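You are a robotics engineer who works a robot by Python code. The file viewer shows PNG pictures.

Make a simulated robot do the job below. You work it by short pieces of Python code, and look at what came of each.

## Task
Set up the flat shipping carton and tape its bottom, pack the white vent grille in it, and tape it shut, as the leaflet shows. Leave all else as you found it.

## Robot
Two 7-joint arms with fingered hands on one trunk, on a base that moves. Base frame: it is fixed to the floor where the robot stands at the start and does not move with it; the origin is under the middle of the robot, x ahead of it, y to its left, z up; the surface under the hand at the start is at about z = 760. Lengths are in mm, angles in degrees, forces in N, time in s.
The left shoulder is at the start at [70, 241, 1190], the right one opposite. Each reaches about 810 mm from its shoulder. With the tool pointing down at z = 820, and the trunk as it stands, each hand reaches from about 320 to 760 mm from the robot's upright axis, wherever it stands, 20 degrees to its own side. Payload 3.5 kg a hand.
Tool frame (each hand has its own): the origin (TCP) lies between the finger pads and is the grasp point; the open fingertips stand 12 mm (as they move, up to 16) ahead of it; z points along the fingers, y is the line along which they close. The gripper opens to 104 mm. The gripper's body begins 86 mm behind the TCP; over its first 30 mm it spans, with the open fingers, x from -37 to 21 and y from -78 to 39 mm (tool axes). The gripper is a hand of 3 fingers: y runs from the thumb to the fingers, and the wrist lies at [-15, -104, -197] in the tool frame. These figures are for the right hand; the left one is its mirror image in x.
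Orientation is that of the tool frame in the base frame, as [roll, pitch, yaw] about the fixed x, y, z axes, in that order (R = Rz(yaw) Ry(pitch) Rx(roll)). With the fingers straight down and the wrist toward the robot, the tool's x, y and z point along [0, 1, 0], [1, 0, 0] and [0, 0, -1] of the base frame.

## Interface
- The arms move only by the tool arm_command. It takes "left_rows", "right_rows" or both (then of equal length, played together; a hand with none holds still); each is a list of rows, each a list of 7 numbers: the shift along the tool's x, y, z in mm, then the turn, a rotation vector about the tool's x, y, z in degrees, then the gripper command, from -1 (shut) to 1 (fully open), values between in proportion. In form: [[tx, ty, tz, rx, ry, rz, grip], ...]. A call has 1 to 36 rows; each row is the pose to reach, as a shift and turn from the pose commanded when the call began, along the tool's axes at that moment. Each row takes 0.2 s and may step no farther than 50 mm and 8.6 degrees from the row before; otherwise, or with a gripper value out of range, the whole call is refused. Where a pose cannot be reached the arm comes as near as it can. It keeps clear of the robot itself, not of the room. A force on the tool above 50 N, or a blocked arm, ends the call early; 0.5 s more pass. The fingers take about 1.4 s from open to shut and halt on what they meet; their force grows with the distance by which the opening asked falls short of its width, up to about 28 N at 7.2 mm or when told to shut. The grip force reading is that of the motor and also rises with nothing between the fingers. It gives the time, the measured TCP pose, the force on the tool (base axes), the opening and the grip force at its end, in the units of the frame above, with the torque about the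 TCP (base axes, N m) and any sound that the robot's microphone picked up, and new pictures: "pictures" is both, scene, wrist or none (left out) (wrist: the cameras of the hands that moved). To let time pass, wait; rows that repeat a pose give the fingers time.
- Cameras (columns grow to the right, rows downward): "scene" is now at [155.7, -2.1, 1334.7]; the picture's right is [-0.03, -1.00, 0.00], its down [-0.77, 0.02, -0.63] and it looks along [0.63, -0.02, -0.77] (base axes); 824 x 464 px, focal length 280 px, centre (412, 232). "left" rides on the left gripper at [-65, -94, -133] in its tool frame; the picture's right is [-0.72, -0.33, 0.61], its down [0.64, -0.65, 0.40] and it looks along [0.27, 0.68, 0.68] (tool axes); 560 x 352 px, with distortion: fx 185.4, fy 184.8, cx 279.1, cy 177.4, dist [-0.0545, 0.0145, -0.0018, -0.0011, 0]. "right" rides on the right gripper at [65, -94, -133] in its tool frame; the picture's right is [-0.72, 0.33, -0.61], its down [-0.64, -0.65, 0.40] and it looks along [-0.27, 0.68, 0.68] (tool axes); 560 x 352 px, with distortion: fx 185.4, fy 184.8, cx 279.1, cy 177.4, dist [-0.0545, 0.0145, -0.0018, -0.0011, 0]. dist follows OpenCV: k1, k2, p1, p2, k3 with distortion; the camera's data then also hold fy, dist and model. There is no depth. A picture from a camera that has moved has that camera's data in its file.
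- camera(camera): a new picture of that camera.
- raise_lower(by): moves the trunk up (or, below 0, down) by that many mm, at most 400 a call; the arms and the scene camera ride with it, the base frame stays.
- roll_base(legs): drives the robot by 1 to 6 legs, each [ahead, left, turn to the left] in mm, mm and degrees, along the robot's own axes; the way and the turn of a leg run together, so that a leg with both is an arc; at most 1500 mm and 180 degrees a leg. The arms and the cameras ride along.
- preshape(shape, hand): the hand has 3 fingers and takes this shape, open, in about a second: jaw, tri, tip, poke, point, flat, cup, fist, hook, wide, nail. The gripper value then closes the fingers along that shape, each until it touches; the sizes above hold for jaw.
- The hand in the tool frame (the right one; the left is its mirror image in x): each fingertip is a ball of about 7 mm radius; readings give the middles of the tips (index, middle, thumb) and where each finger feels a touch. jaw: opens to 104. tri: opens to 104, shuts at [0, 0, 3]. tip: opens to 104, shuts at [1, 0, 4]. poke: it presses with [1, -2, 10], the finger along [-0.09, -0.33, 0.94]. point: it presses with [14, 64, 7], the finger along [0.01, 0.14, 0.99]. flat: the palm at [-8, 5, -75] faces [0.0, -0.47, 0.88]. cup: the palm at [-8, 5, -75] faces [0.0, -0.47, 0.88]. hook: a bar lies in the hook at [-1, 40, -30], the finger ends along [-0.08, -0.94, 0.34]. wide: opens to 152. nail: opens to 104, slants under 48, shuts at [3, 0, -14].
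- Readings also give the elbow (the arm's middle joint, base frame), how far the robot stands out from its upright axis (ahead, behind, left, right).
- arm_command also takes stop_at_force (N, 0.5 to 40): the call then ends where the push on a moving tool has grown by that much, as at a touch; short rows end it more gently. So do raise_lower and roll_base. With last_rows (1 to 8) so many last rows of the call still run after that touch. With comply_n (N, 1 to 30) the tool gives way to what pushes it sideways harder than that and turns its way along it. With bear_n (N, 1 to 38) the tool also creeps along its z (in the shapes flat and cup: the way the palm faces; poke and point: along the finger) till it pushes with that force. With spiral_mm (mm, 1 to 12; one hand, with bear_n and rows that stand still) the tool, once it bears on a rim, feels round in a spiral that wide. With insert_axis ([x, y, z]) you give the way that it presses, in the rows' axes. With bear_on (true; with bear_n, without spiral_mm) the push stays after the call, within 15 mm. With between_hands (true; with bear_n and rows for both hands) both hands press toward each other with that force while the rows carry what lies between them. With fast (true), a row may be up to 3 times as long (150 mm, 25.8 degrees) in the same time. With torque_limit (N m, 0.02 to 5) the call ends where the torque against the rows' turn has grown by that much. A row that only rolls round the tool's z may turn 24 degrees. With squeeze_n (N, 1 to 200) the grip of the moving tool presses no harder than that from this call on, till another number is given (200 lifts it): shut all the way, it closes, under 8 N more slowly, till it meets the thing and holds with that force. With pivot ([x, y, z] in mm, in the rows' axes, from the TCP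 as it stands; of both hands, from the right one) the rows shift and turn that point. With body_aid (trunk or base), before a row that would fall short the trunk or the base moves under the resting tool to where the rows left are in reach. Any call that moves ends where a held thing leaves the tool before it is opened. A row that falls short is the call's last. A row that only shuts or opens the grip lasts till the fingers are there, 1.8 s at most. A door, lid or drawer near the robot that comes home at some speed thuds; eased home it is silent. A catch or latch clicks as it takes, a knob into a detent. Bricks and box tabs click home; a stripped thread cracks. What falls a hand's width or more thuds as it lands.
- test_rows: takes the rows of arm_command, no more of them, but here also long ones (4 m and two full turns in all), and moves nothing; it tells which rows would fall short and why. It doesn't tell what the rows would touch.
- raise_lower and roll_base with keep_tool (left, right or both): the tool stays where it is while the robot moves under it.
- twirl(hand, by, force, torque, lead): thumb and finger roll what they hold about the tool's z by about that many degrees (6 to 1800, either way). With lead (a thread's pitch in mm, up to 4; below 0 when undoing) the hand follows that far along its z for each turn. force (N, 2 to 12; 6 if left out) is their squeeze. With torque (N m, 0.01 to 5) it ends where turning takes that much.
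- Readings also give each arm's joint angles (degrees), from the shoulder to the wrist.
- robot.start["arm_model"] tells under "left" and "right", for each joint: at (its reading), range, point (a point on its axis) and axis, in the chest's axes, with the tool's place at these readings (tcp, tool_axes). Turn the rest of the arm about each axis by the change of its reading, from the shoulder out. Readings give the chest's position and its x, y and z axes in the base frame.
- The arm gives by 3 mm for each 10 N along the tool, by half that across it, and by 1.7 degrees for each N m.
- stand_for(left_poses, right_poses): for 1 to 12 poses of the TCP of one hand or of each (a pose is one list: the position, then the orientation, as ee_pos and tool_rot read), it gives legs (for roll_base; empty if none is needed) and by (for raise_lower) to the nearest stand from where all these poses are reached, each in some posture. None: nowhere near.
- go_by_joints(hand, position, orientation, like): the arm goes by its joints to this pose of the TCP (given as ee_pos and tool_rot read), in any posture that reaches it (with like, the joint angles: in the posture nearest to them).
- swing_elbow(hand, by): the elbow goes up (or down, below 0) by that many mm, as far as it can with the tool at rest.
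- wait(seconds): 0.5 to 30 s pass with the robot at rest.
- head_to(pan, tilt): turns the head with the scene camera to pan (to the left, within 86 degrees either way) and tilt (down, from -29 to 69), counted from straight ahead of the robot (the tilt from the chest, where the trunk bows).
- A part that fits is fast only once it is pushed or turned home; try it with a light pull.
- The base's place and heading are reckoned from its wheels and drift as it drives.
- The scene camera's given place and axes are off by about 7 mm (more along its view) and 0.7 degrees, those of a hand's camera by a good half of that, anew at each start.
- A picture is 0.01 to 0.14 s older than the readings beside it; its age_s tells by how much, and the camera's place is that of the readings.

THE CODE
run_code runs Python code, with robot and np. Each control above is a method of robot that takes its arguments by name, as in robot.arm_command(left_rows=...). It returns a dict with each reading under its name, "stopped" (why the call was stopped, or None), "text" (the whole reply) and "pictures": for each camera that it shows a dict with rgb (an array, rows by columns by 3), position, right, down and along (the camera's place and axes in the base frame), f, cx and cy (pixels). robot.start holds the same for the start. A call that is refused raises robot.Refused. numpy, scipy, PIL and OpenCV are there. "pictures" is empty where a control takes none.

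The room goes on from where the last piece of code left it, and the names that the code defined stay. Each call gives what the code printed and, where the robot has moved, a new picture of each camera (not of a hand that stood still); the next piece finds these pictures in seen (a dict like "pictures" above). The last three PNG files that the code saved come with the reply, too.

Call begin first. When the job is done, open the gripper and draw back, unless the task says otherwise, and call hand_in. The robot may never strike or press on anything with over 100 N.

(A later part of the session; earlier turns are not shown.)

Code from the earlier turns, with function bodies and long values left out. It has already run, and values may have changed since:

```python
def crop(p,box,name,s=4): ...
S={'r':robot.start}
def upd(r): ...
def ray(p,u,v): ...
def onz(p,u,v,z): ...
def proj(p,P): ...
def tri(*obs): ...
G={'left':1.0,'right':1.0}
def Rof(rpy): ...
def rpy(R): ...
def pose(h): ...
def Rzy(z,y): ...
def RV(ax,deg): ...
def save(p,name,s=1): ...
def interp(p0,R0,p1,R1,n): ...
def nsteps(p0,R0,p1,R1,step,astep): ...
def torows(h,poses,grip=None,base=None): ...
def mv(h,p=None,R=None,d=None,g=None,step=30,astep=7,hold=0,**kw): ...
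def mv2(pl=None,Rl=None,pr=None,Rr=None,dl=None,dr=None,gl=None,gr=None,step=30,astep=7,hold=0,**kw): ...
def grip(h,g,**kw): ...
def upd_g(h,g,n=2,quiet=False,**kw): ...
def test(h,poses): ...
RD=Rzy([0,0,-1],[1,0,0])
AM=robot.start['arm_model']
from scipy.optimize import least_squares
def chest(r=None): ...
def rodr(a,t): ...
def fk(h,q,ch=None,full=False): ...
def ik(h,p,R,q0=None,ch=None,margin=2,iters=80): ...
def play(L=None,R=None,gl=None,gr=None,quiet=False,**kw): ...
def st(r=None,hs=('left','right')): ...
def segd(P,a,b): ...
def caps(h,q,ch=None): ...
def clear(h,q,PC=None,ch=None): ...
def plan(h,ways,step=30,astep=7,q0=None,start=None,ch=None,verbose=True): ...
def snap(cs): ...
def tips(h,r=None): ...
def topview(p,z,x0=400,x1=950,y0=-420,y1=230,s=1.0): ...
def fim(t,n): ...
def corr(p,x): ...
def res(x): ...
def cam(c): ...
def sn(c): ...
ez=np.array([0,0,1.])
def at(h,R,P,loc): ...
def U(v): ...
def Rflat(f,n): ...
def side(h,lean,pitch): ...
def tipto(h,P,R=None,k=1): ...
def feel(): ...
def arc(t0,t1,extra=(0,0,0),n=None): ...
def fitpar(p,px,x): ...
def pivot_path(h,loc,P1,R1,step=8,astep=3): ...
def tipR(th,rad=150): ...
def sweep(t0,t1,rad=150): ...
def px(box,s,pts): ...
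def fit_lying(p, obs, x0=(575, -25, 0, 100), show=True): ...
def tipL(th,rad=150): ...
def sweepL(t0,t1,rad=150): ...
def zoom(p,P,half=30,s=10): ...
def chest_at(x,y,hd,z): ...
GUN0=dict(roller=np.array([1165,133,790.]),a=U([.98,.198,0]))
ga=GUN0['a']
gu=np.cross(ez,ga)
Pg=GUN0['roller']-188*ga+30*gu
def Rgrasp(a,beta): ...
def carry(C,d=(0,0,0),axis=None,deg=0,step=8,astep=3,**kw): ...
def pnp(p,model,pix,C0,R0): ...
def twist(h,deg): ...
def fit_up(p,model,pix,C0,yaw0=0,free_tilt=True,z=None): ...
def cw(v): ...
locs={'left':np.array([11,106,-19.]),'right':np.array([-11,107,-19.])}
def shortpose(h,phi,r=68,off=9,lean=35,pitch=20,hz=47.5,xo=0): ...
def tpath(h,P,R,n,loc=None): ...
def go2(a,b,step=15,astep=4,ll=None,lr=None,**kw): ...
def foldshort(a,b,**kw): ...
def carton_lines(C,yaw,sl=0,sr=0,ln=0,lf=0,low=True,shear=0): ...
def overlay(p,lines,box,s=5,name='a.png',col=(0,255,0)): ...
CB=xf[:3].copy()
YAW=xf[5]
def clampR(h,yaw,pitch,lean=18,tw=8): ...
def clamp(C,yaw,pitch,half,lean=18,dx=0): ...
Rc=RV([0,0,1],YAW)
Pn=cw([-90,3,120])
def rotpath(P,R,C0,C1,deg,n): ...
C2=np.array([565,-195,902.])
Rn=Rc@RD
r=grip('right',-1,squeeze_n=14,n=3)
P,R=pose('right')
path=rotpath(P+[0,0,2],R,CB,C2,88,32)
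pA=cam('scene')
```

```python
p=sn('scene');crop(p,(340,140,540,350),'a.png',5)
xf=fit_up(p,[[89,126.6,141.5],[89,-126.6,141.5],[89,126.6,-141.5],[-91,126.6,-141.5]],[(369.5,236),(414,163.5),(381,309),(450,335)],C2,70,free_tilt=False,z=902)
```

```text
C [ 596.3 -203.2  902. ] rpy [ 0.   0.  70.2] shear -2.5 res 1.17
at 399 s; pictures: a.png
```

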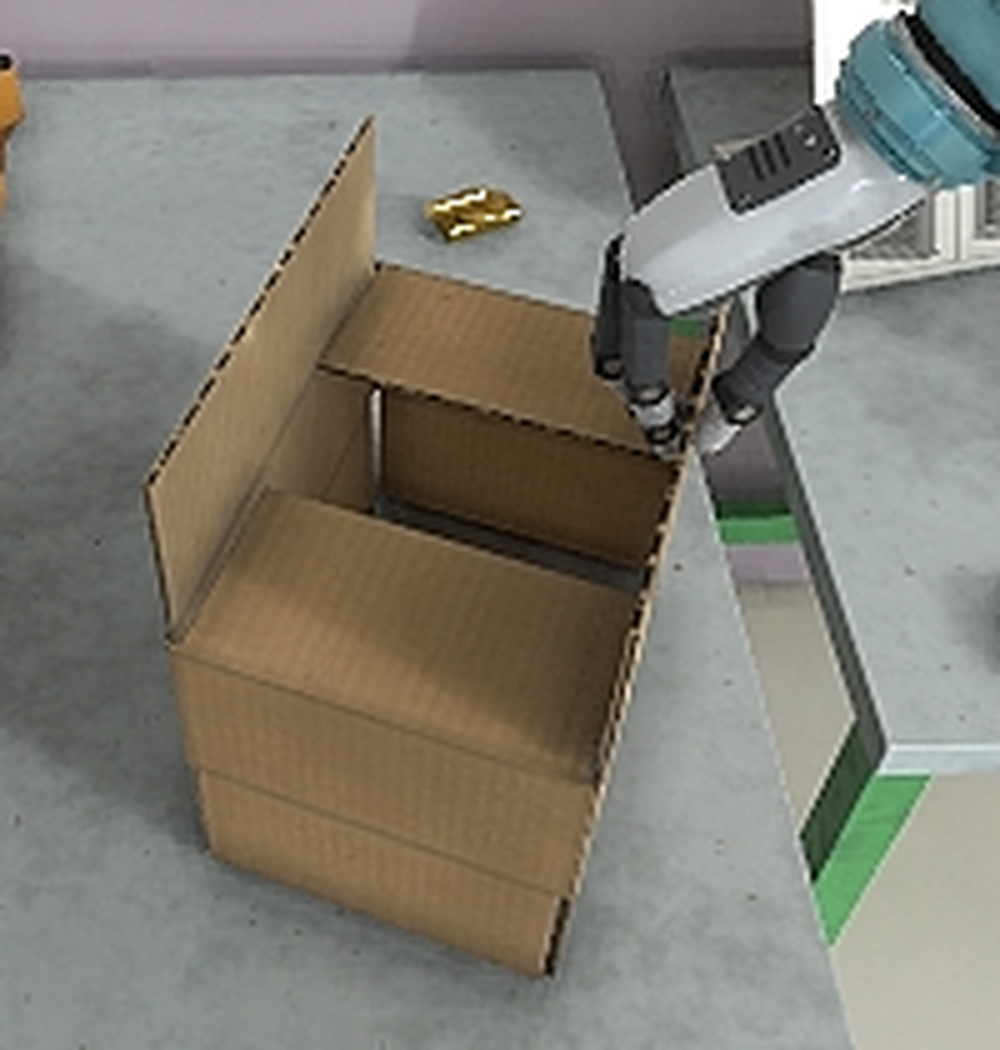

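```python
grip('right',0.2,quiet=True)
mv('right',d=[0,0,70],step=12,quiet=True)
mv('right',[540,-400,1130],quiet=True)
upd(robot.preshape(shape='flat',hand='right'));G['right']=1.0
p=cam('scene');crop(p,(340,140,540,350),'a.png',5)
a=clamp(np.array([596,-203,902.]),-20,40,135)
x=plan('left',[(a[0][0]+[0,20,100],a[0][1]),a[0]]);x=plan('right',[(a[1][0]+[0,-20,100],a[1][1]),a[1]])
```

```text
[ 564.  -68. 1069.] q [ 54.  37. -45.  86.  95. -66.  74.] err 0.1 leaflet (157, 'wr')
  [564. -88. 969.] q [ 47.  30. -47.  75.  93. -59.  62.] err 0.1 leaflet (123, 'fore')
  [ 498. -289. 1069.] q [ 56.  68. -70. 132.  38. -41. 163.] err 0.3 leaflet (516, 'thumb')
  [ 498. -269.  969.] q [ 43.  59. -73. 121.  18. -34. 168.] err 0.3 leaflet (485, 'thumb')
at 405 s; pictures: scene, right, a.png
```

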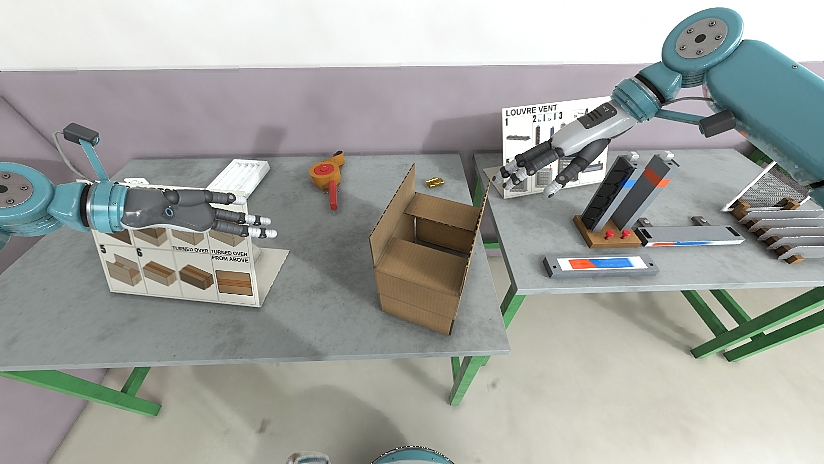

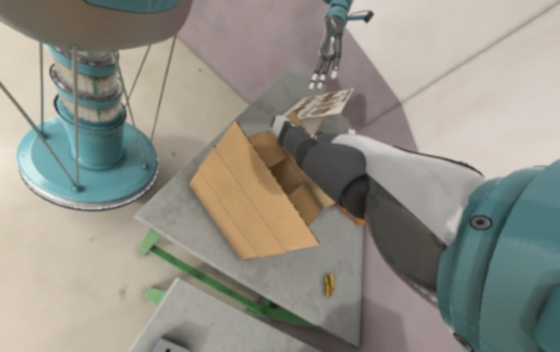

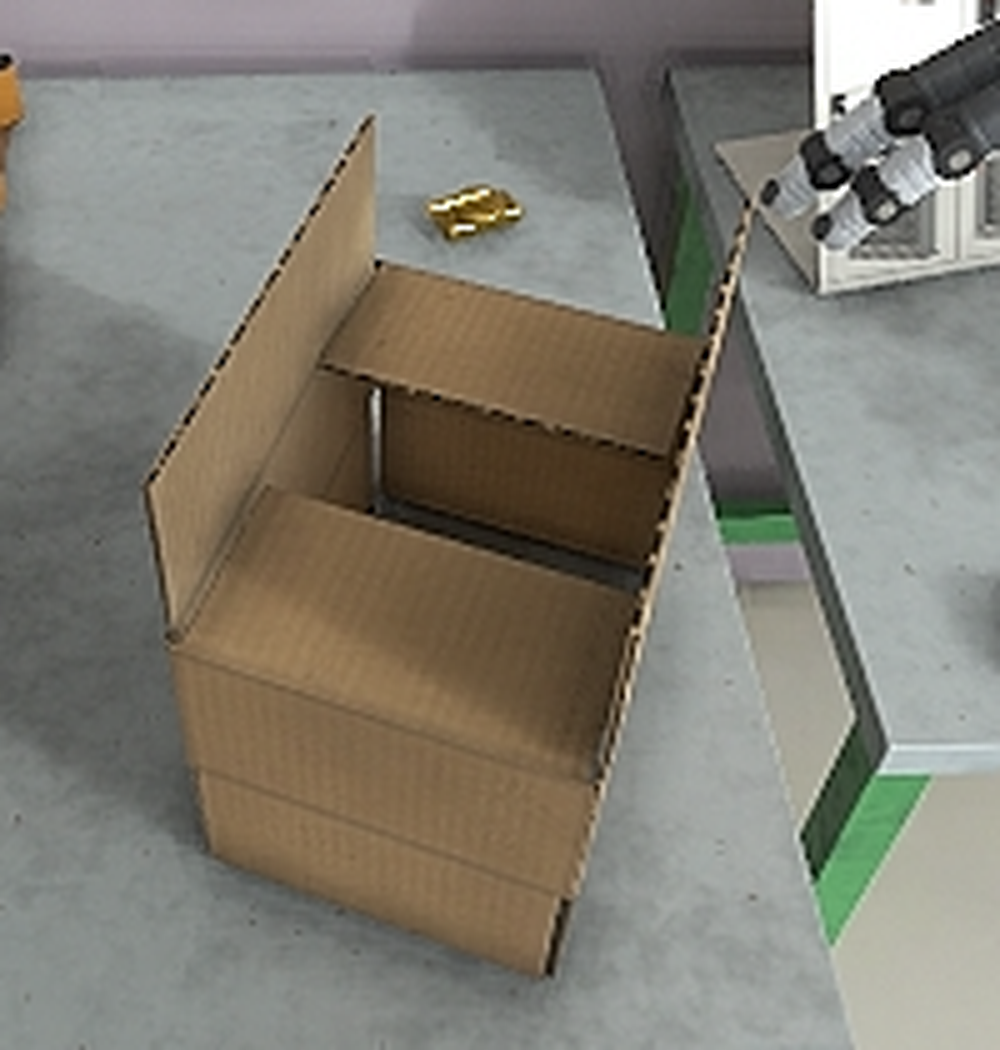

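```python
C3=np.array([596,-203,902.])
r=upd(robot.swing_elbow(hand='right',by=-80)); st(r,['right'])
a=clamp(C3,-20,35,150)
go2((a[0][0]+[0,0,110],a[0][1]),(a[1][0]+[0,-20,110],a[1][1]),quiet=False)
go2(a[0],a[1],quiet=False)
```

```text
R [538.6, -401.6, 1128.2] [-179.5, -0.3, -180.0] F [0.5, -0.6, -0.1] T [0.02, 0.03, -0.01] w 95.9 gf 0.1 q [65, 35, -25, 80, 88, -110, -55]
L [575.9, -75.2, 1085.4] [-105.7, 37.3, 150.7] F [-0.1, -0.4, -0.8] T [-0.04, -0.01, -0.01] w 0.1 gf 0.1 q [59, 34, -46, 81, 96, -71, 78]
R [499.3, -304.8, 1087.2] [-105.9, -37.0, -10.3] F [-0.8, 0.1, 0.1] T [0.01, -0.03, 0.02] w 95.9 gf 0.1 q [19, 45, -14, 131, 55, -70, 131]
L [572.5, -77.1, 976.1] [-105.6, 37.2, 150.1] F [0.3, -0.8, 0.2] T [0.0, 0.0, 0.0] w 0.1 gf 0.1 q [50, 29, -47, 70, 94, -65, 63]
R [497.4, -285.4, 976.3] [-105.9, -37.0, -10.5] F [-0.8, -0.2, -0.7] T [-0.04, -0.02, 0.03] w 95.9 gf 0.2 q [8, 38, -20, 121, 44, -56, 121]
at 418 s; pictures: scene, right, left
```

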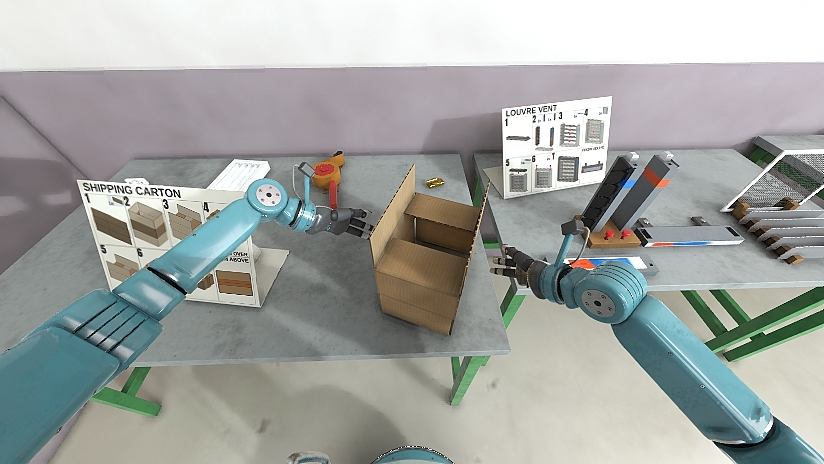

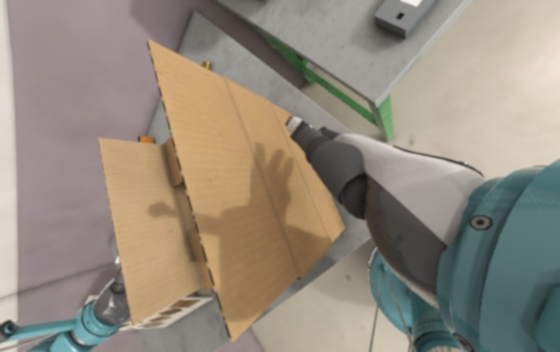

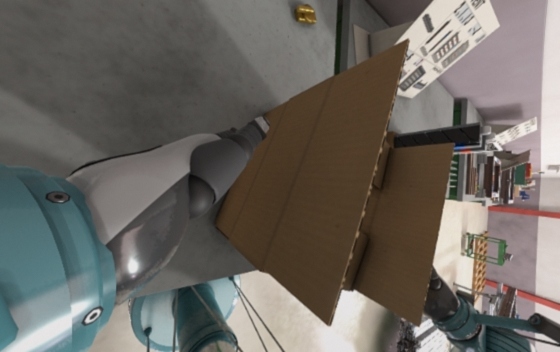

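```python
def squeeze(e,F=4.5,maxn=6,stepmm=2):
    for k in range(maxn):
        r=feel()
        f=(np.array(r['left_mean force'])-np.array(r['right_mean force']))@e/2
        if f>F: break
        mv2(dl=-stepmm*e,dr=stepmm*e,step=2,quiet=True)
    return f
a=clamp(C3,-20,35,101); go2(a[0],a[1],step=6)
e=RV([0,0,1],-20)@np.array([0,1.,0]); squeeze(e,4)
C4=np.array([560,-195,902.])
carry(C3,[0,0,8],step=3)
carry(C3+[0,0,8],C4-C3,axis=[0,0,1],deg=20,astep=2); feel()
carry(C4,[0,0,-7],step=2); feel()
mv2(dl=[0,25,0],dr=[0,-25,0],step=4,quiet=True)
p=cam('scene');crop(p,(340,140,540,350),'a.png',5)
```

```text
L [ 558.5 -122.4  973.8] F [0.08, -0.17, 0.06] touch None mid [ 624.8 -105.3  889.5] | R [ 514.9 -239.5  974.4] F [-0.26, -0.4, 0.61] touch None mid [ 556.7 -294.6  891.4]
  L [ 559.4 -122.6  973.2] F [0.11, 1.02, 0.01] touch [[-11.8, 94.9, -18.3], [9.7, 106.3, -14.3], None] mid [ 625.9 -104.8  889. ] | R [ 515.4 -237.3  973.5] F [-0.23, -1.18, 0.64] touch [[11.1, 95.6, -19.0], [-10.0, 105.0, -14.0], None] mid [ 555.7 -292.5  890. ]
  L [ 559.  -125.3  972. ] F [0.81, 2.91, -0.34] touch [[-12.2, 94.6, -19.1], [9.4, 104.5, -14.3], None] mid [ 625.6 -106.1  888.1] | R [ 516.2 -235.9  972.4] F [-0.65, -2.09, -0.17] touch [[12.5, 96.2, -20.7], [-10.2, 105.9, -15.5], None] mid [ 556.  -293.7  887.7]
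  L [ 560.3 -124.7  972.8] F [1.06, 4.31, 0.63] touch [[-11.5, 95.5, -20.1], [10.7, 105.8, -15.1], None] mid [ 628.3 -105.1  888.4] | R [ 518.2 -234.6  971.7] F [-1.52, -4.41, -0.11] touch [[11.3, 95.7, -19.3], [-10.3, 105.3, -15.3], None] mid [ 557.8 -292.2  887.4]
  L [ 500.2 -133.4  981.2] F [0.32, 4.44, -0.77] touch [[-12.3, 95.7, -19.8], [9.9, 104.9, -15.0], None] mid [555.8 -93.4 897.9] | R [ 497.5 -251.2  980.4] F [-0.33, -4.94, -0.41] touch [[11.7, 95.8, -18.7], [-10.7, 104.0, -13.4], None] mid [ 552.7 -291.2  898.5]
  L [ 499.5 -133.1  974.2] F [-0.05, 5.3, -0.37] touch [[-11.8, 94.4, -20.2], [10.1, 104.9, -15.2], None] mid [555.1 -92.9 891. ] | R [ 496.3 -250.9  973.5] F [0.17, -5.14, -0.53] touch [[11.9, 95.4, -19.6], [-9.3, 104.9, -14.1], None] mid [ 552.5 -291.2  890.9]
at 433 s; pictures: scene, right, left, a.png
```

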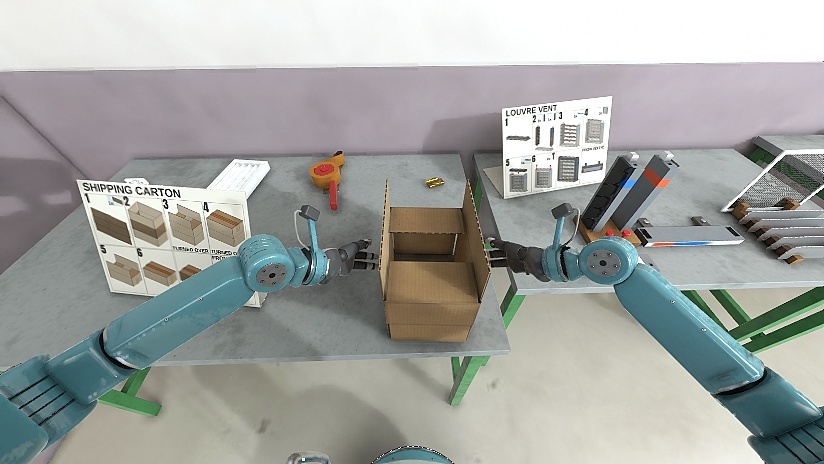

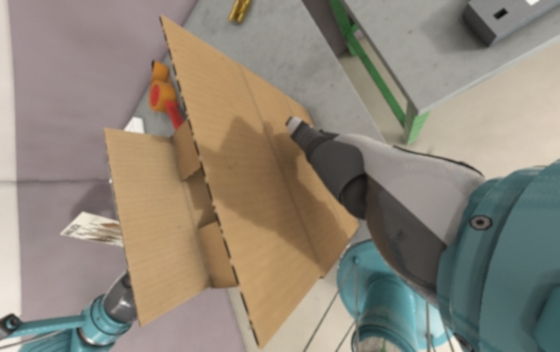

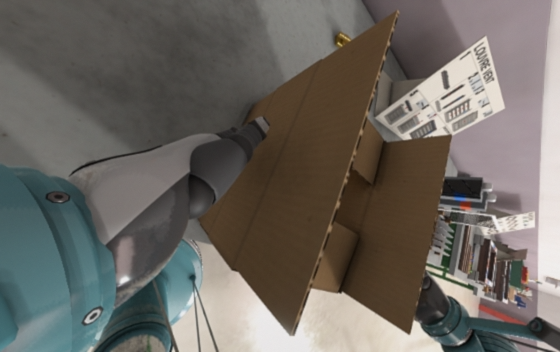

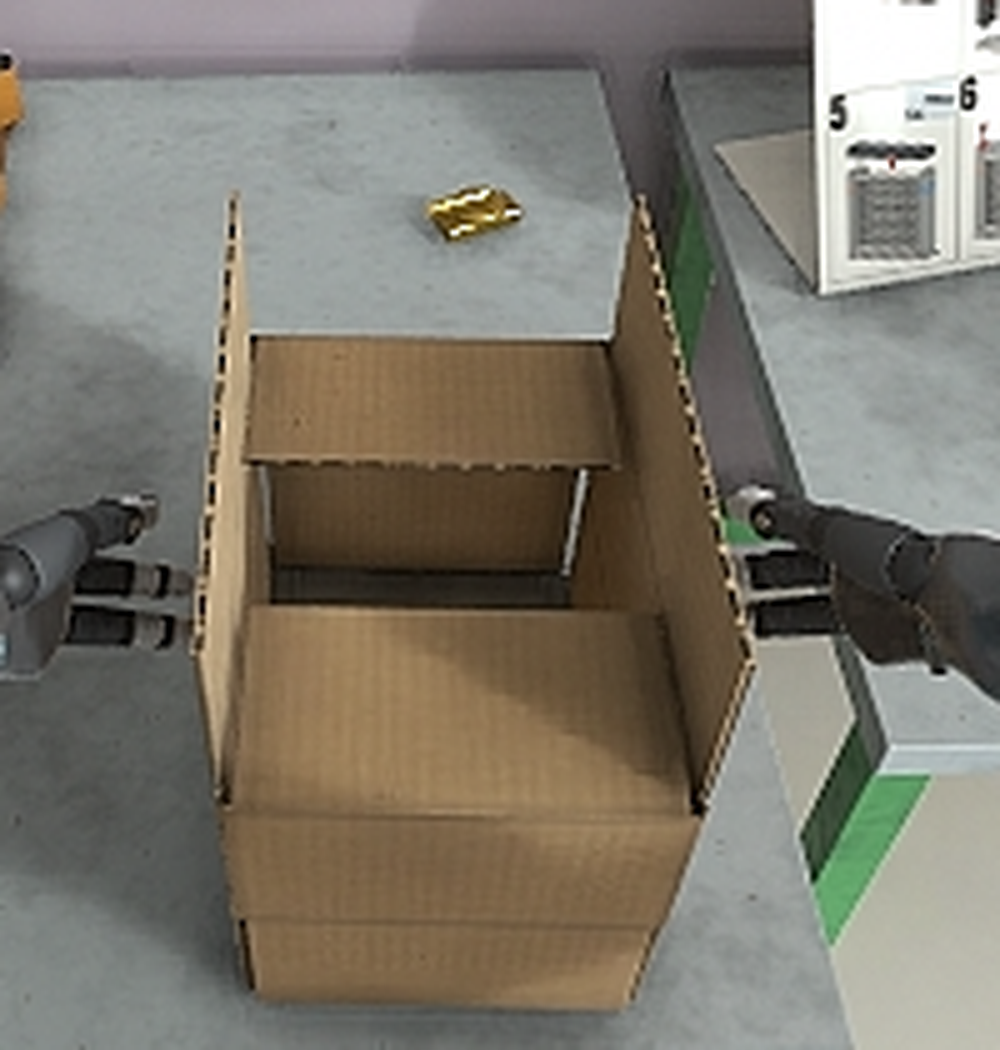

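```python
def cmodel(ph_l=0,ph_r=0):
    d={}
    for nm,s,ph in (('l',1,ph_l),('r',-1,ph_r)):
        t=np.radians(ph)
        for en,sx in (('n',-1),('f',1)):
            d['e'+nm+en]=[sx*126.6,s*(90-90.5*np.sin(t)),51+90.5*np.cos(t)]   # flap free corners
            d['t'+nm+en]=[sx*131,s*91,50]; d['b'+nm+en]=[sx*131,s*91,-49]; d['g'+nm+en]=[sx*127,s*91,-141.5]
    return d
def fitc(p,obs,C0,zc=902,ph0=(0,0),free_ph=False,yaw0=0):
    def M(x):
        d=cmodel(*x[4:6]);m=np.array([d[k] for k in obs],float);m[:,0]+=m[:,1]*np.sin(np.radians(x[3]))
        return np.array([x[0],x[1],zc])+m@Rof([0,0,x[2]]).T
    w=0.001 if free_ph else 1
    f=lambda x:np.r_[(proj(p,M(x))-np.array(list(obs.values()))).ravel(),(x[4:6]-ph0)*w,x[3]*.02]
    s=least_squares(f,[C0[0],C0[1],yaw0,0,*ph0]);print('C',s.x[:2].round(1),'yaw %.1f shear %.1f'%tuple(s.x[2:4]),'flaps',s.x[4:].round(1),'res',np.abs(s.fun).max().round(2));return s.x
def obsd(box,s,**kw): return dict(zip(kw.keys(),px(box,s,list(kw.values()))))
x=fitc(p,obsd((340,140),5,elf=(234,193),erf=(641,197),eln=(196,654),ern=(752,662),gln=(252,998),grn=(632,1008),tln=(222,812),trn=(704,818)),C4,free_ph=True)
CB=np.array([x[0],x[1],902]);YAW=x[2];Rc=RV([0,0,1],YAW)
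def longpose(h,phi,r=72,off=9,lean=35,pitch=20,xo=0):
    s=1 if h=='left' else -1;t=np.radians(phi);R=Rc@side(h,lean,pitch)
    P=cw([xo,s*(90-r*np.sin(t)+off*np.cos(t)),51+r*np.cos(t)+off*np.sin(t)])
    return P-R@locs[h],R
mv2(dl=[0,20,0],dr=[0,-20,0],quiet=True)
go2(longpose('left',0,off=50),longpose('right',0,off=50))
go2(longpose('left',0,off=14),longpose('right',0,off=14),step=8); feel()
def foldlong(a,b,**kw):
    ph=np.linspace(a,b,int(abs(b-a)/3.)+2)[1:]
    return play(L=[longpose('left',t,**kw) for t in ph],R=[longpose('right',t,**kw) for t in ph],quiet=True)
foldlong(-4,40); feel()
```

```text
C [ 558.6 -192.8] yaw -0.0 shear 1.7 flaps [-1.8 -0.1] res 1.3
  L [ 540.9  -97.6 1133.6] F [-0.32, -0.34, 0.13] touch None mid [ 559.8  -90.4 1027.1] | R [ 538.5 -293.1 1133. ] F [0.11, 0.33, -0.27] touch None mid [ 556.5 -301.  1027.1]
  L [ 540.2 -146.7 1118.5] F [-0.69, 6.93, 1.65] touch [None, [13.8, 112.7, -16.9], None] mid [ 559.4 -136.9 1012.6] | R [ 542.8 -236.1 1123.5] F [0.55, -6.53, 1.4] touch [None, [-15.3, 112.5, -15.6], None] mid [ 561.5 -244.3 1019.4]
at 443 s; pictures: scene, right, left
```

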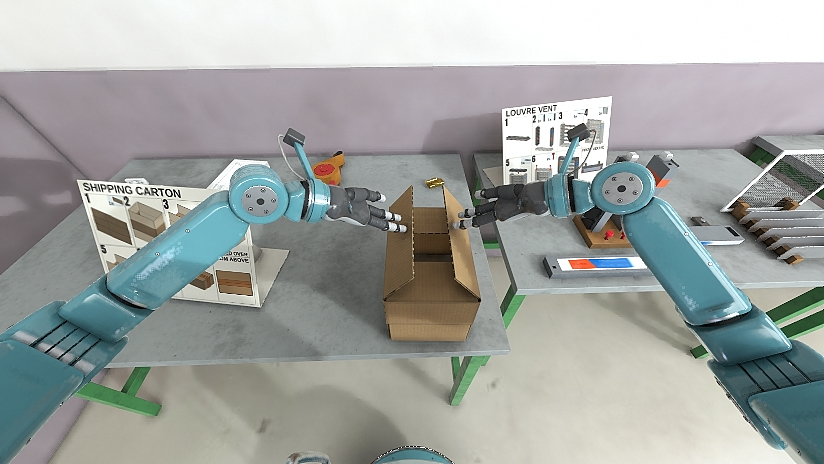

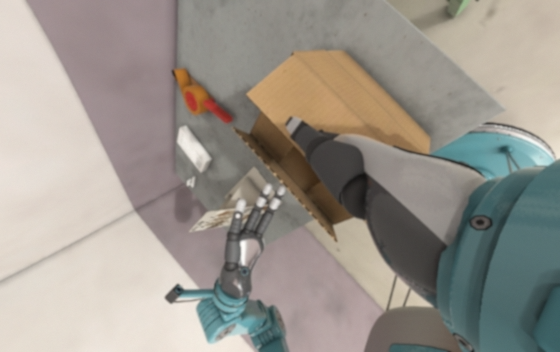

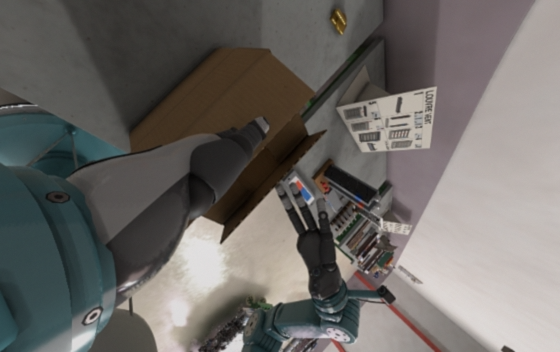

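```python
foldlong(40,70,r=69); feel()
foldlong(70,88,r=67); feel()
mv2(dl=[0,0,-3],dr=[0,0,-3],step=1.5,quiet=True); feel()
p=cam('scene');crop(p,(340,160,540,360),'a.png',5)
```

```text
L [ 538.  -173.9 1095.1] F [0.18, 2.63, 3.45] touch [None, [15.6, 113.3, -18.2], None] mid [ 556.4 -170.   989.4] | R [ 539.2 -213.7 1092.1] F [1.4, -2.78, 3.71] touch [None, [-16.4, 113.7, -17.6], None] mid [ 559.  -219.   986.3]
  L [ 539.3 -180.2 1071.4] F [-1.1, -0.3, 3.96] touch [None, [15.0, 114.3, -21.0], None] mid [ 556.9 -171.6  963.7] | R [ 538.4 -205.5 1072.1] F [0.76, 0.31, 4.01] touch [None, [-15.0, 113.2, -17.3], None] mid [ 556.3 -211.1  966.5]
  L [ 539.4 -178.  1068.3] F [-0.78, 0.21, 4.42] touch [None, [14.4, 113.9, -18.1], None] mid [ 558.5 -173.6  961.5] | R [ 539.  -206.3 1069.7] F [0.62, 0.3, 3.62] touch [None, [-15.0, 115.1, -19.3], None] mid [ 558.6 -213.1  962.9]
at 450 s; pictures: scene, right, left, a.png
```

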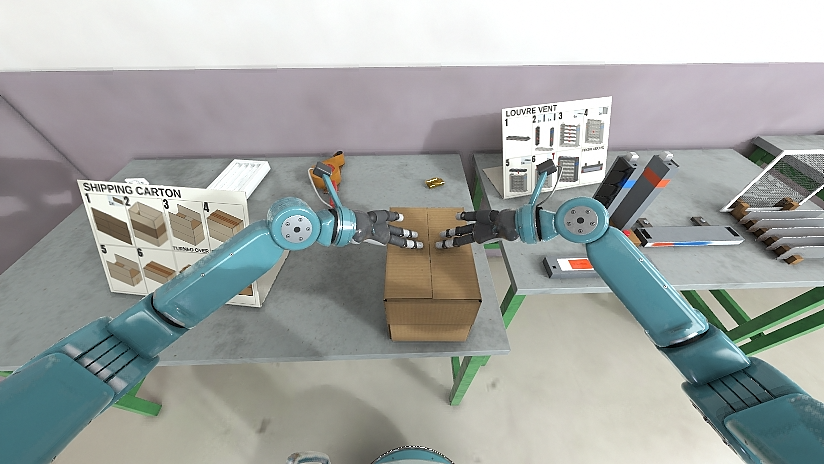

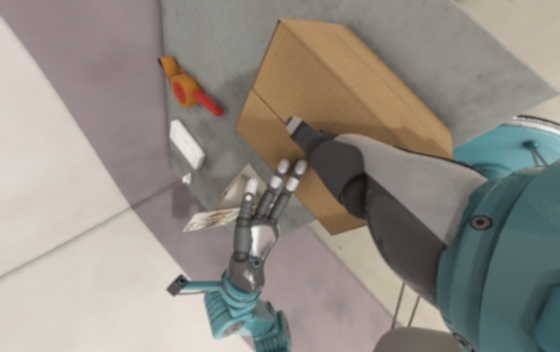

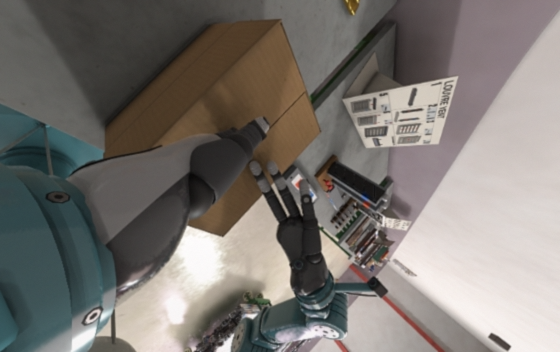

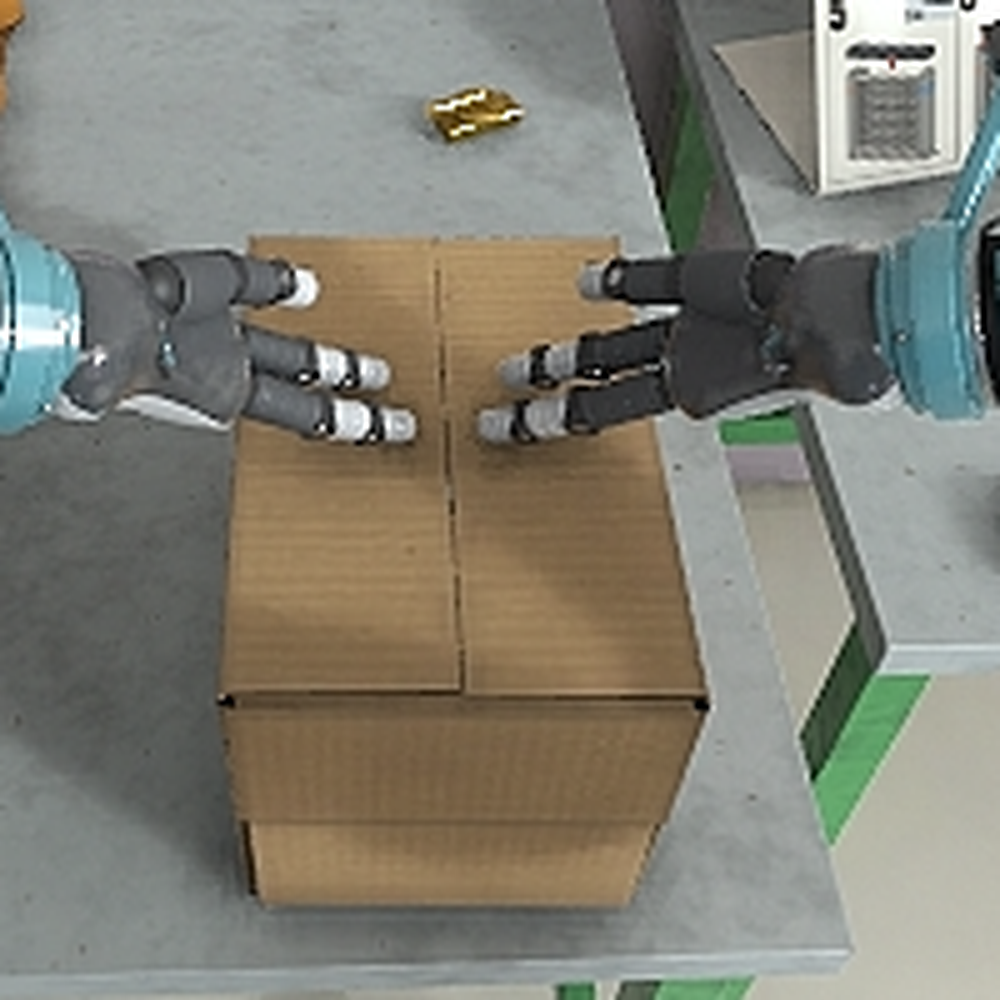

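```python
for k in range(5):
    mv2(dl=[0,0,-3],dr=[0,0,-3],step=1.5,quiet=True); r=feel()
    if r['left_mean force'][2]+r['right_mean force'][2]>15: break
upd(robot.wait(seconds=10)); feel()
foldlong(88,45,r=68); feel()
mv2(dl=[0,30,60],dr=[0,-30,60],step=10,quiet=True)
p=cam('scene');crop(p,(340,160,540,360),'a.png',5)
```

```text
L [ 538.6 -177.3 1066. ] F [-1.82, 2.57, 9.14] touch [None, [15.0, 111.3, -15.5], None] mid [ 556.6 -173.5  961.7] | R [ 537.2 -207.9 1067.6] F [1.24, -1.46, 6.95] touch [None, [-15.1, 112.2, -18.0], None] mid [ 557.5 -213.6  961.2]
  L [ 539.3 -178.7 1069.2] F [-1.96, 0.64, 10.91] touch [None, [14.8, 113.5, -18.3], None] mid [ 557.8 -172.4  962.6] | R [ 537.6 -206.  1067.6] F [0.24, -0.5, 7.4] touch [None, [-14.9, 113.6, -17.9], None] mid [ 556.4 -212.1  960.7]
OFF left [ 1.9  1.9 -6.8] 1.0
L [542.0, -149.4, 1107.1] [-82.1, 15.6, -168.5] F [0.3, -1.2, -1.4] T [0.01, -0.01, -0.01] w 96.2 gf 0.0 q [46, 35, -46, 108, 76, -50, 140]
R [541.2, -235.7, 1111.1] [-81.4, -15.7, -11.4] F [-0.2, -0.6, 0.2] T [0.01, -0.01, 0.01] w 0.0 gf 0.1 q [34, 36, -25, 107, 85, -64, 126]
  L [ 542.  -149.4 1107. ] F [-0.08, 0.12, 0.09] touch None mid [ 559.4 -141.8 1000.2] | R [ 541.2 -235.7 1111. ] F [-0.12, -0.53, -0.03] touch None mid [ 559.  -242.9 1005.2]
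at 467 s; pictures: scene, right, left, a.png
```

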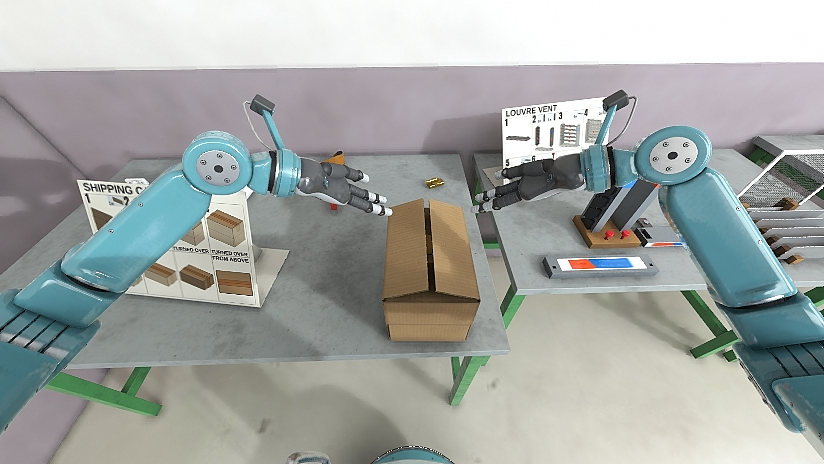

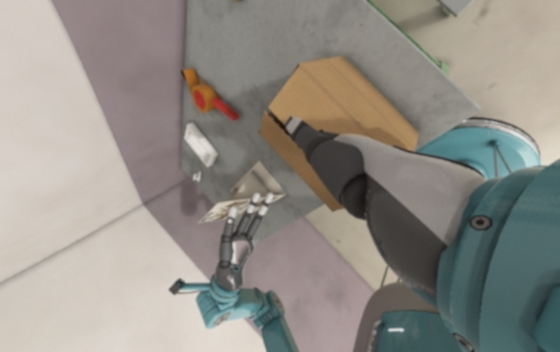

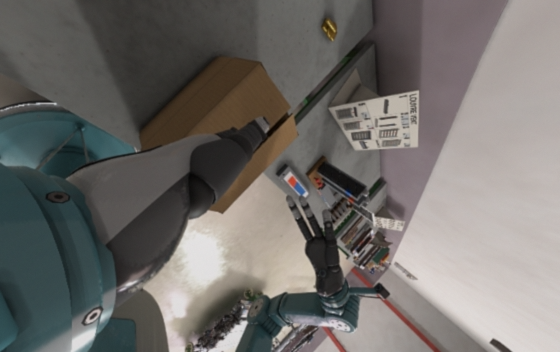

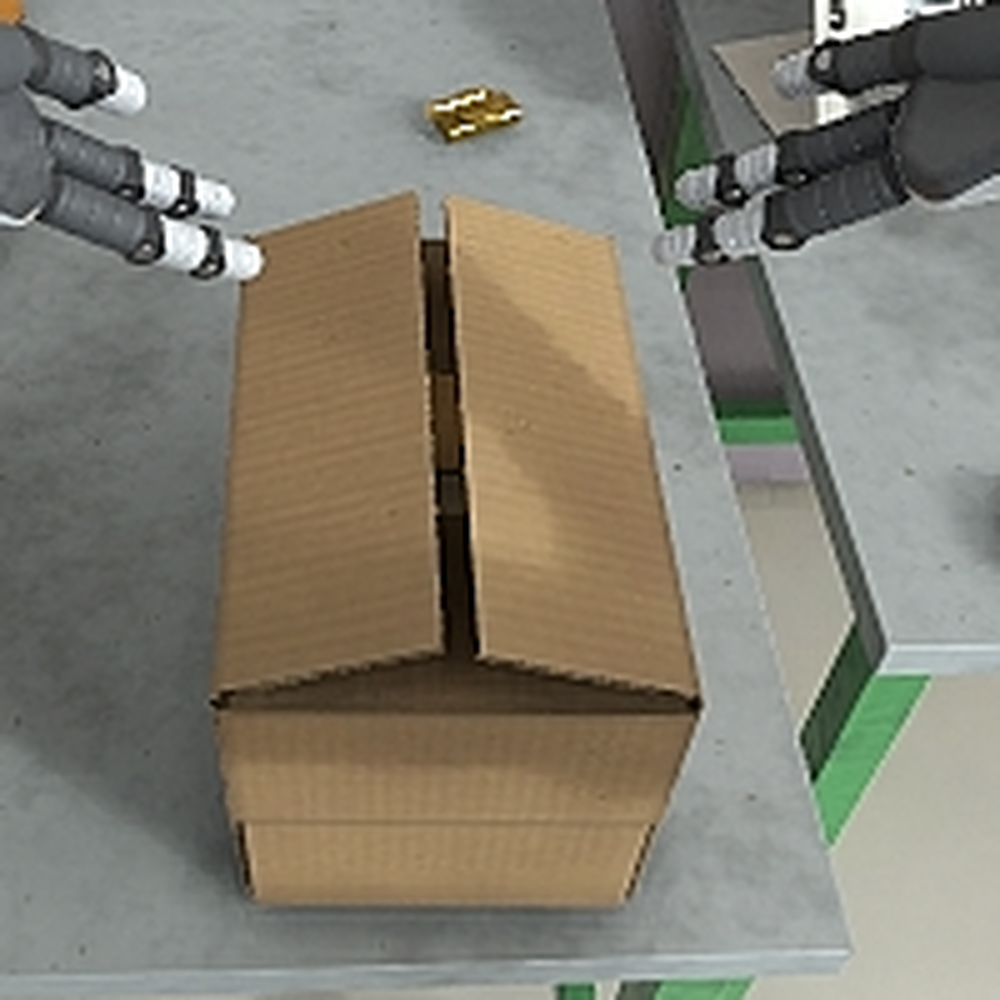

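```python
x=fitc(p,obsd((340,160),5,elf=(414,191),erf=(449,198),eln=(441,651),ern=(481,656),gln=(254,903),grn=(627,904),tln=(215,707),trn=(700,708)),C4,ph0=(65,65),free_ph=True)
def RgraspR(a,beta):
    u=np.cross(ez,a);b=np.radians(beta);return Rzy(-ez*np.cos(b)+a*np.sin(b),u)
def boxcloud(lo,hi,n=9):
    g=np.stack(np.meshgrid(*[np.linspace(l,h,n) for l,h in zip(lo,hi)],indexing='ij'),-1).reshape(-1,3);return g
CART=boxcloud([427,-285,760],[690,-100,992])
q0=[70,25,-60,50,95,-70,-55]
for beta in (0,15):
  for bx,by,hd,z in [(180,200,45,1150),(180,160,45,1150),(180,200,35,1120),(180,150,35,1120),(160,150,45,1120),(180,120,45,1120)]:
    ch=chest_at(bx,by,hd,z);q,e=ik('right',Pg,RgraspR(ga,beta),q0,ch);print(beta,(bx,by,hd,z),q.round(),round(e,1),clear('right',q,ch=ch),clear('right',q,CART,ch))
```

```text
C [ 558.4 -191.6] yaw -0.2 shear 0.6 flaps [66.2 68.9] res 1.19
0 (180, 200, 45, 1150) [  72.   51.  -33.   10.   90.  -85. -108.] 30.9 (101, 'upper') (123, 'upper')
0 (180, 160, 45, 1150) [  77.   46.  -37.    4.   89.  -85. -108.] 34.0 (114, 'upper') (121, 'upper')
0 (180, 200, 35, 1120) [ 80.  44. -44.  19.  92. -87. -99.] 37.7 (129, 'upper') (80, 'upper')
0 (180, 150, 35, 1120) [  86.   35.  -49.    7.   93.  -84. -102.] 36.7 (134, 'upper') (87, 'upper')
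0 (160, 150, 45, 1120) [  84.   47.  -37.    4.   85.  -87. -106.] 37.8 (111, 'upper') (113, 'upper')
0 (180, 120, 45, 1120) [  84.   44.  -39.    4.   88.  -86. -104.] 20.2 (128, 'upper') (97, 'upper')
15 (180, 200, 45, 1150) [  59.   60.  -43.   28.  113.  -71. -111.] 0.1 (140, 'upper') (67, 'upper')
15 (180, 160, 45, 1150) [  60.   58.  -44.   33.  111.  -68. -105.] 0.2 (170, 'upper') (39, 'upper')
15 (180, 200, 35, 1120) [  75.   48.  -47.   25.  103.  -75. -107.] 0.1 (148, 'upper') (52, 'upper')
15 (180, 150, 35, 1120) [  76.   44.  -49.   28.  101.  -71. -101.] 0.1 (180, 'upper') (24, 'upper')
15 (160, 150, 45, 1120) [  68.   57.  -44.   28.  107.  -73. -105.] 0.1 (160, 'upper') (41, 'upper')
15 (180, 120, 45, 1120) [ 61.  62. -44.  46. 108. -66. -94.] 0.1 (207, 'upper') (-12, 'upper')
at 467 s; pictures: none, as the robot has not moved
```

```python
Pe=GUN0['roller']-262*ga+30*gu
for beta in (10,20):
  for bx,by,hd,z in [(170,220,25,1180),(170,250,35,1180),(170,200,35,1200),(150,250,40,1180)]:
    ch=chest_at(bx,by,hd,z);q,e=ik('right',Pe,RgraspR(ga,beta),q0,ch);q2,e2=ik('right',Pe-220*ga,RgraspR(ga,beta),q,ch)
    print(beta,(bx,by,hd,z),q.round(),round(e,1),clear('right',q,CART,ch),'|',q2.round(),round(e2,1),clear('right',q2,CART,ch))
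def rob():
    x,y,hd=S['r']['robot x, y, heading'];return np.array([x,y,0.]),Rof([0,0,hd])
def rw(v): o,Rb=rob();return o+Rb@np.array(v,float)
def goto(x,y,hd,**kw):
    o,Rb=rob();hd0=S['r']['robot x, y, heading'][2];d=Rb.T@(np.array([x,y,0])-o);legs=[]
    if np.linalg.norm(d)>2: legs.append([float(d[0]),float(d[1]),0])
    if abs(hd-hd0)>0.3: legs.append([0,0,float(hd-hd0)])
    r=upd(robot.roll_base(legs=legs,**kw));print('base',r['robot x, y, heading'],r['stopped'],'chest',r['chest position']);return r
o,Rb=rob()
x=plan('left',[(rw([400,230,1150]),pose('left')[1]),(rw([300,340,900]),Rb@side('left',10,40))])
x=plan('right',[(rw([480,-220,1120]),RV([0,0,1],60)@RD)])
```

```text
10 (170, 220, 25, 1180) [  71.   33.  -49.   19.   99.  -74. -109.] 12.3 (66, 'fore') | [ 26.  78. -45. 104. 107. -42. -78.] 0.1 (-20, 'fore')
10 (170, 250, 35, 1180) [  59.   53.  -47.   31.  110.  -74. -109.] 0.1 (65, 'fore') | [  13.  100.  -57.  106.  161.  -25. -124.] 0.2 (3, 'fore')
10 (170, 200, 35, 1200) [  62.   45.  -48.   24.  107.  -71. -110.] 0.1 (65, 'fore') | [ 10.  90. -47. 106. 130. -23. -94.] 0.3 (-7, 'fore')
10 (150, 250, 40, 1180) [  64.   52.  -47.   11.  110.  -79. -120.] 1.0 (103, 'fore') | [  45.   55.  -38.    4.  121. -105. -136.] 116.7 (12, 'fore')
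20 (170, 220, 25, 1180) [  62.   42.  -49.   38.  103.  -63. -108.] 0.1 (20, 'upper') | [ 22.  83. -49. 110. 106. -26. -82.] 0.2 (-26, 'fore')
20 (170, 250, 35, 1180) [  45.   62.  -43.   52.  117.  -59. -109.] 0.0 (26, 'fore') | [  50.  101.  -93.  112.  162.  -17. -136.] 0.1 (-8, 'fore')
20 (170, 200, 35, 1200) [  48.   55.  -45.   49.  111.  -56. -106.] 0.0 (17, 'fore') | [  12.   94.  -55.  112.  150.   -9. -121.] 0.1 (-12, 'fore')
20 (150, 250, 40, 1180) [  42.   66.  -42.   45.  123.  -60. -115.] 0.0 (42, 'fore') | [  69.  106. -111.  108.  162.  -21. -137.] 0.0 (-7, 'fore')
  [ 443.   83. 1150.] q [  2.  95. -13. 120. 152. -38.  81.] err 0.2 leaflet (230, 'palm')
  [343. 193. 900.] q [  96.  102. -145.  114.  162.  -13.   13.] err 23.9 leaflet (165, 'fing')
  [ 523. -367. 1120.] q [ 58.  45. -31. 104.  82. -90. -17.] err 0.0 leaflet (486, 'fing')
at 467 s; pictures: none, as the robot has not moved
```

```python
def ikall(h,p,R,ch=None,n=24,seed=0,margin=4):
    rng=np.random.default_rng(seed);rg=np.array(AM[h]['range']);sols=[]
    for k in range(n):
        q0=np.array([rng.uniform(0,100),rng.uniform(0,90),rng.uniform(-110,20),rng.uniform(30,120),rng.uniform(-30,140),rng.uniform(-110,30),rng.uniform(-150,150)])
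        q,e=ik(h,p,R,q0,ch,margin=margin,iters=60)
        if e<1:
            el=fk(h,q,ch,True)[2][3];sols.append((q,el,float(np.min(np.minimum(q-rg[:,0],rg[:,1]-q)))))
    sols.sort(key=lambda s:s[1][2]);return sols
def showsols(h,p,R,ch=None,PC=None,k=8):
    s=ikall(h,p,R,ch);idx=sorted(set(np.linspace(0,len(s)-1,k).astype(int))) if s else []
    for i in idx: print('   q',s[i][0].round(),'elbow',s[i][1].round(),'marg',round(s[i][2]),clear(h,s[i][0],ch=ch),clear(h,s[i][0],PC,ch) if PC is not None else '')
    return s
ch=chest_at(170,250,35,1200)
s=showsols('right',Pe,RgraspR(ga,12),ch,CART)
ch=chest_at(60,250,20,1220);print()
s=showsols('right',Pe-220*ga+[0,30,0],RgraspR(ga,12),ch,CART)
for q in ([0,20,-10,100,60,-40,80],[-10,15,0,110,70,-30,80],[0,12,0,120,80,-40,80]):
    P,R,pts,_=fk('left',q,chest_at(0,0,0,1200),True);print(P.round(),(P+R@locs['left']).round(),pts[3].round(),pts[5].round())
```

```text
q [  57.   34.   39.   24.   27.  -88. -121.] elbow [ 631.   55. 1058.] marg 22 (111, 'upper') (95, 'fore')
   q [  54.   45.  -18.   24.   84.  -78. -115.] elbow [ 630.   25. 1067.] marg 22 (142, 'upper') (78, 'fore')
   q [  55.   47.  -26.   24.   92.  -76. -114.] elbow [ 630.   21. 1070.] marg 22 (146, 'upper') (77, 'fore')
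   q [  56.   47.  -31.   23.   96.  -75. -115.] elbow [ 632.   21. 1073.] marg 21 (146, 'upper') (78, 'fore')
   q [ 59.  50. -50.  24. -67.  72.  64.] elbow [ 634.   16. 1081.] marg 22 (152, 'upper') (78, 'fore')
   q [  61.   51.  -58.   24.  120.  -70. -116.] elbow [ 635.   15. 1084.] marg 22 (155, 'upper') (78, 'fore')
   q [  70.   52.  -93.   24.  150.  -66. -121.] elbow [ 641.   16. 1099.] marg 14 (157, 'upper') (84, 'fore')
   q [  81.   48. -143.   24.   15.   65.   49.] elbow [ 650.   31. 1114.] marg 4 (149, 'upper') (99, 'fore')

   q [  43.   11.   32.   58.   28.  -98. -114.] elbow [407.  45. 995.] marg 17 (110, 'palm') (38, 'fore')
   q [ 38.  31.  -7.  58.  67. -82. -99.] elbow [ 404.  -41. 1009.] marg 33 (110, 'palm') (5, 'upper')
   q [ 41.  39. -26.  58.  84. -73. -96.] elbow [ 412.  -71. 1033.] marg 42 (110, 'palm') (-7, 'upper')
   q [ 44.  43. -35.  58.  91. -68. -96.] elbow [ 418.  -82. 1047.] marg 47 (110, 'palm') (-1, 'upper')
   q [ 49.  47. -50.  58. 102. -62. -97.] elbow [ 426.  -92. 1067.] marg 53 (110, 'palm') (7, 'fore')
   q [ 56.  50. -65.  58. 113. -57. -99.] elbow [ 435.  -97. 1087.] marg 51 (110, 'palm') (12, 'fore')
   q [  70.   52.  -92.   58.  133.  -49. -105.] elbow [ 452.  -96. 1121.] marg 31 (110, 'palm') (21, 'fore')
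   q [  93.   43. -143.   58.    4.   42.   50.] elbow [ 484.  -59. 1178.] marg 4 (110, 'palm') (33, 'fore')
[475. 133. 797.] [525. 178. 712.] [ 60. 339. 911.] [333. 287. 877.]
[474. 178. 871.] [525. 212. 782.] [  9. 319. 911.] [288. 301. 892.]
[ 479.  122. 1026.] [555. 127. 949.] [ 59. 303. 901.] [327. 279. 978.]
at 467 s; pictures: none, as the robot has not moved
```

```python
o,Rb=rob()
Rpark=side('left',10,85);Ppark=np.array([600,270,1250.])-Rpark@locs['left']
x=plan('left',[(rw(Ppark),Rb@Rpark)]); play(L=x)
upd(robot.preshape(shape='jaw',hand='right'));G['right']=1.0
x=plan('right',[(rw([500,-260,1150]),RV([0,0,1],65)@RD)]); play(R=x)
goto(20,250,0)
```

```text
[ 560.   60. 1280.] q [ 30.  65. -20. 130.  28. -30. 147.] err 0.0 leaflet (247, 'palm')
L [559.5, 60.3, 1279.5] [-54.8, 78.9, -116.7] F [-0.2, -0.3, -0.1] T [0.04, 0.01, -0.01] w 96.2 gf 0.0 q [30, 65, -19, 130, 28, -31, 146]
  [ 543. -407. 1150.] q [ 64.  44. -28.  92.  86. -97. -29.] err 0.0 leaflet (488, 'fing')
R [542.0, -407.0, 1150.0] [-179.9, -0.1, 155.1] F [-0.4, -0.2, 0.5] T [-0.01, 0.01, 0.02] w 103.5 gf 0.1 q [64, 44, -28, 92, 86, -97, -29]
base [22.6, 239.8, -0.3] None chest [52.3, 239.0, 1280.9]
at 479 s; pictures: scene, right, left
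```

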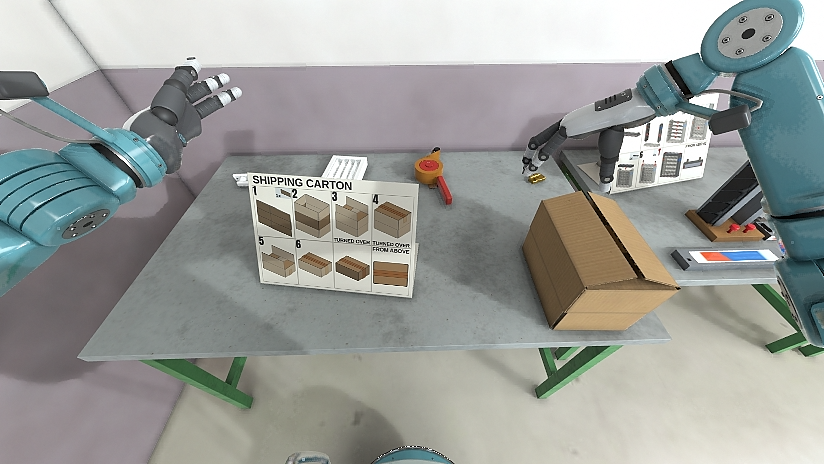

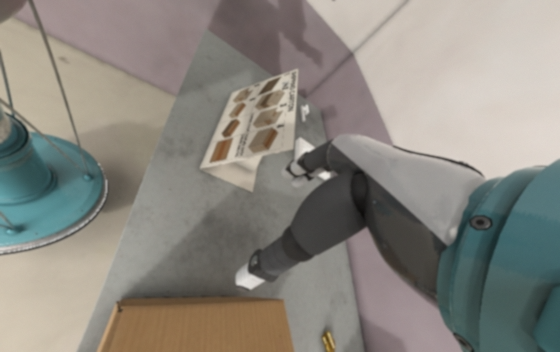

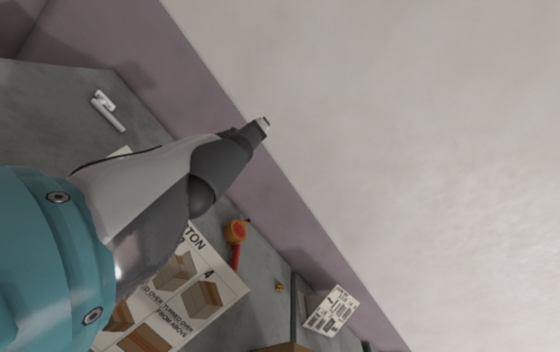

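```python
print(S['r']['right_elbow'],S['r']['left_elbow'])
goto(170,255,35,stop_at_force=10)
Rg=RgraspR(ga,12)
x=plan('right',[([800,130,1100],RV([0,0,1],100)@RD),([860,100,960],Rg)])
upd(robot.head_to(pan=-35,tilt=45))
```

```text
[279.3, -203.0, 1183.5] [159.6, 743.3, 1163.6]
base [167.7, 254.7, 36.7] None chest [190.9, 269.6, 1279.1]
  [ 800.  130. 1100.] q [ 42.  68. -11.  78. 100. -97. -61.] err 0.0 leaflet (104, 'fing')
  [860. 100. 960.] q [ 31.  61. -10.  62.  94. -80. -91.] err 0.0 leaflet (104, 'fing')
at 489 s; pictures: scene, right, left
```

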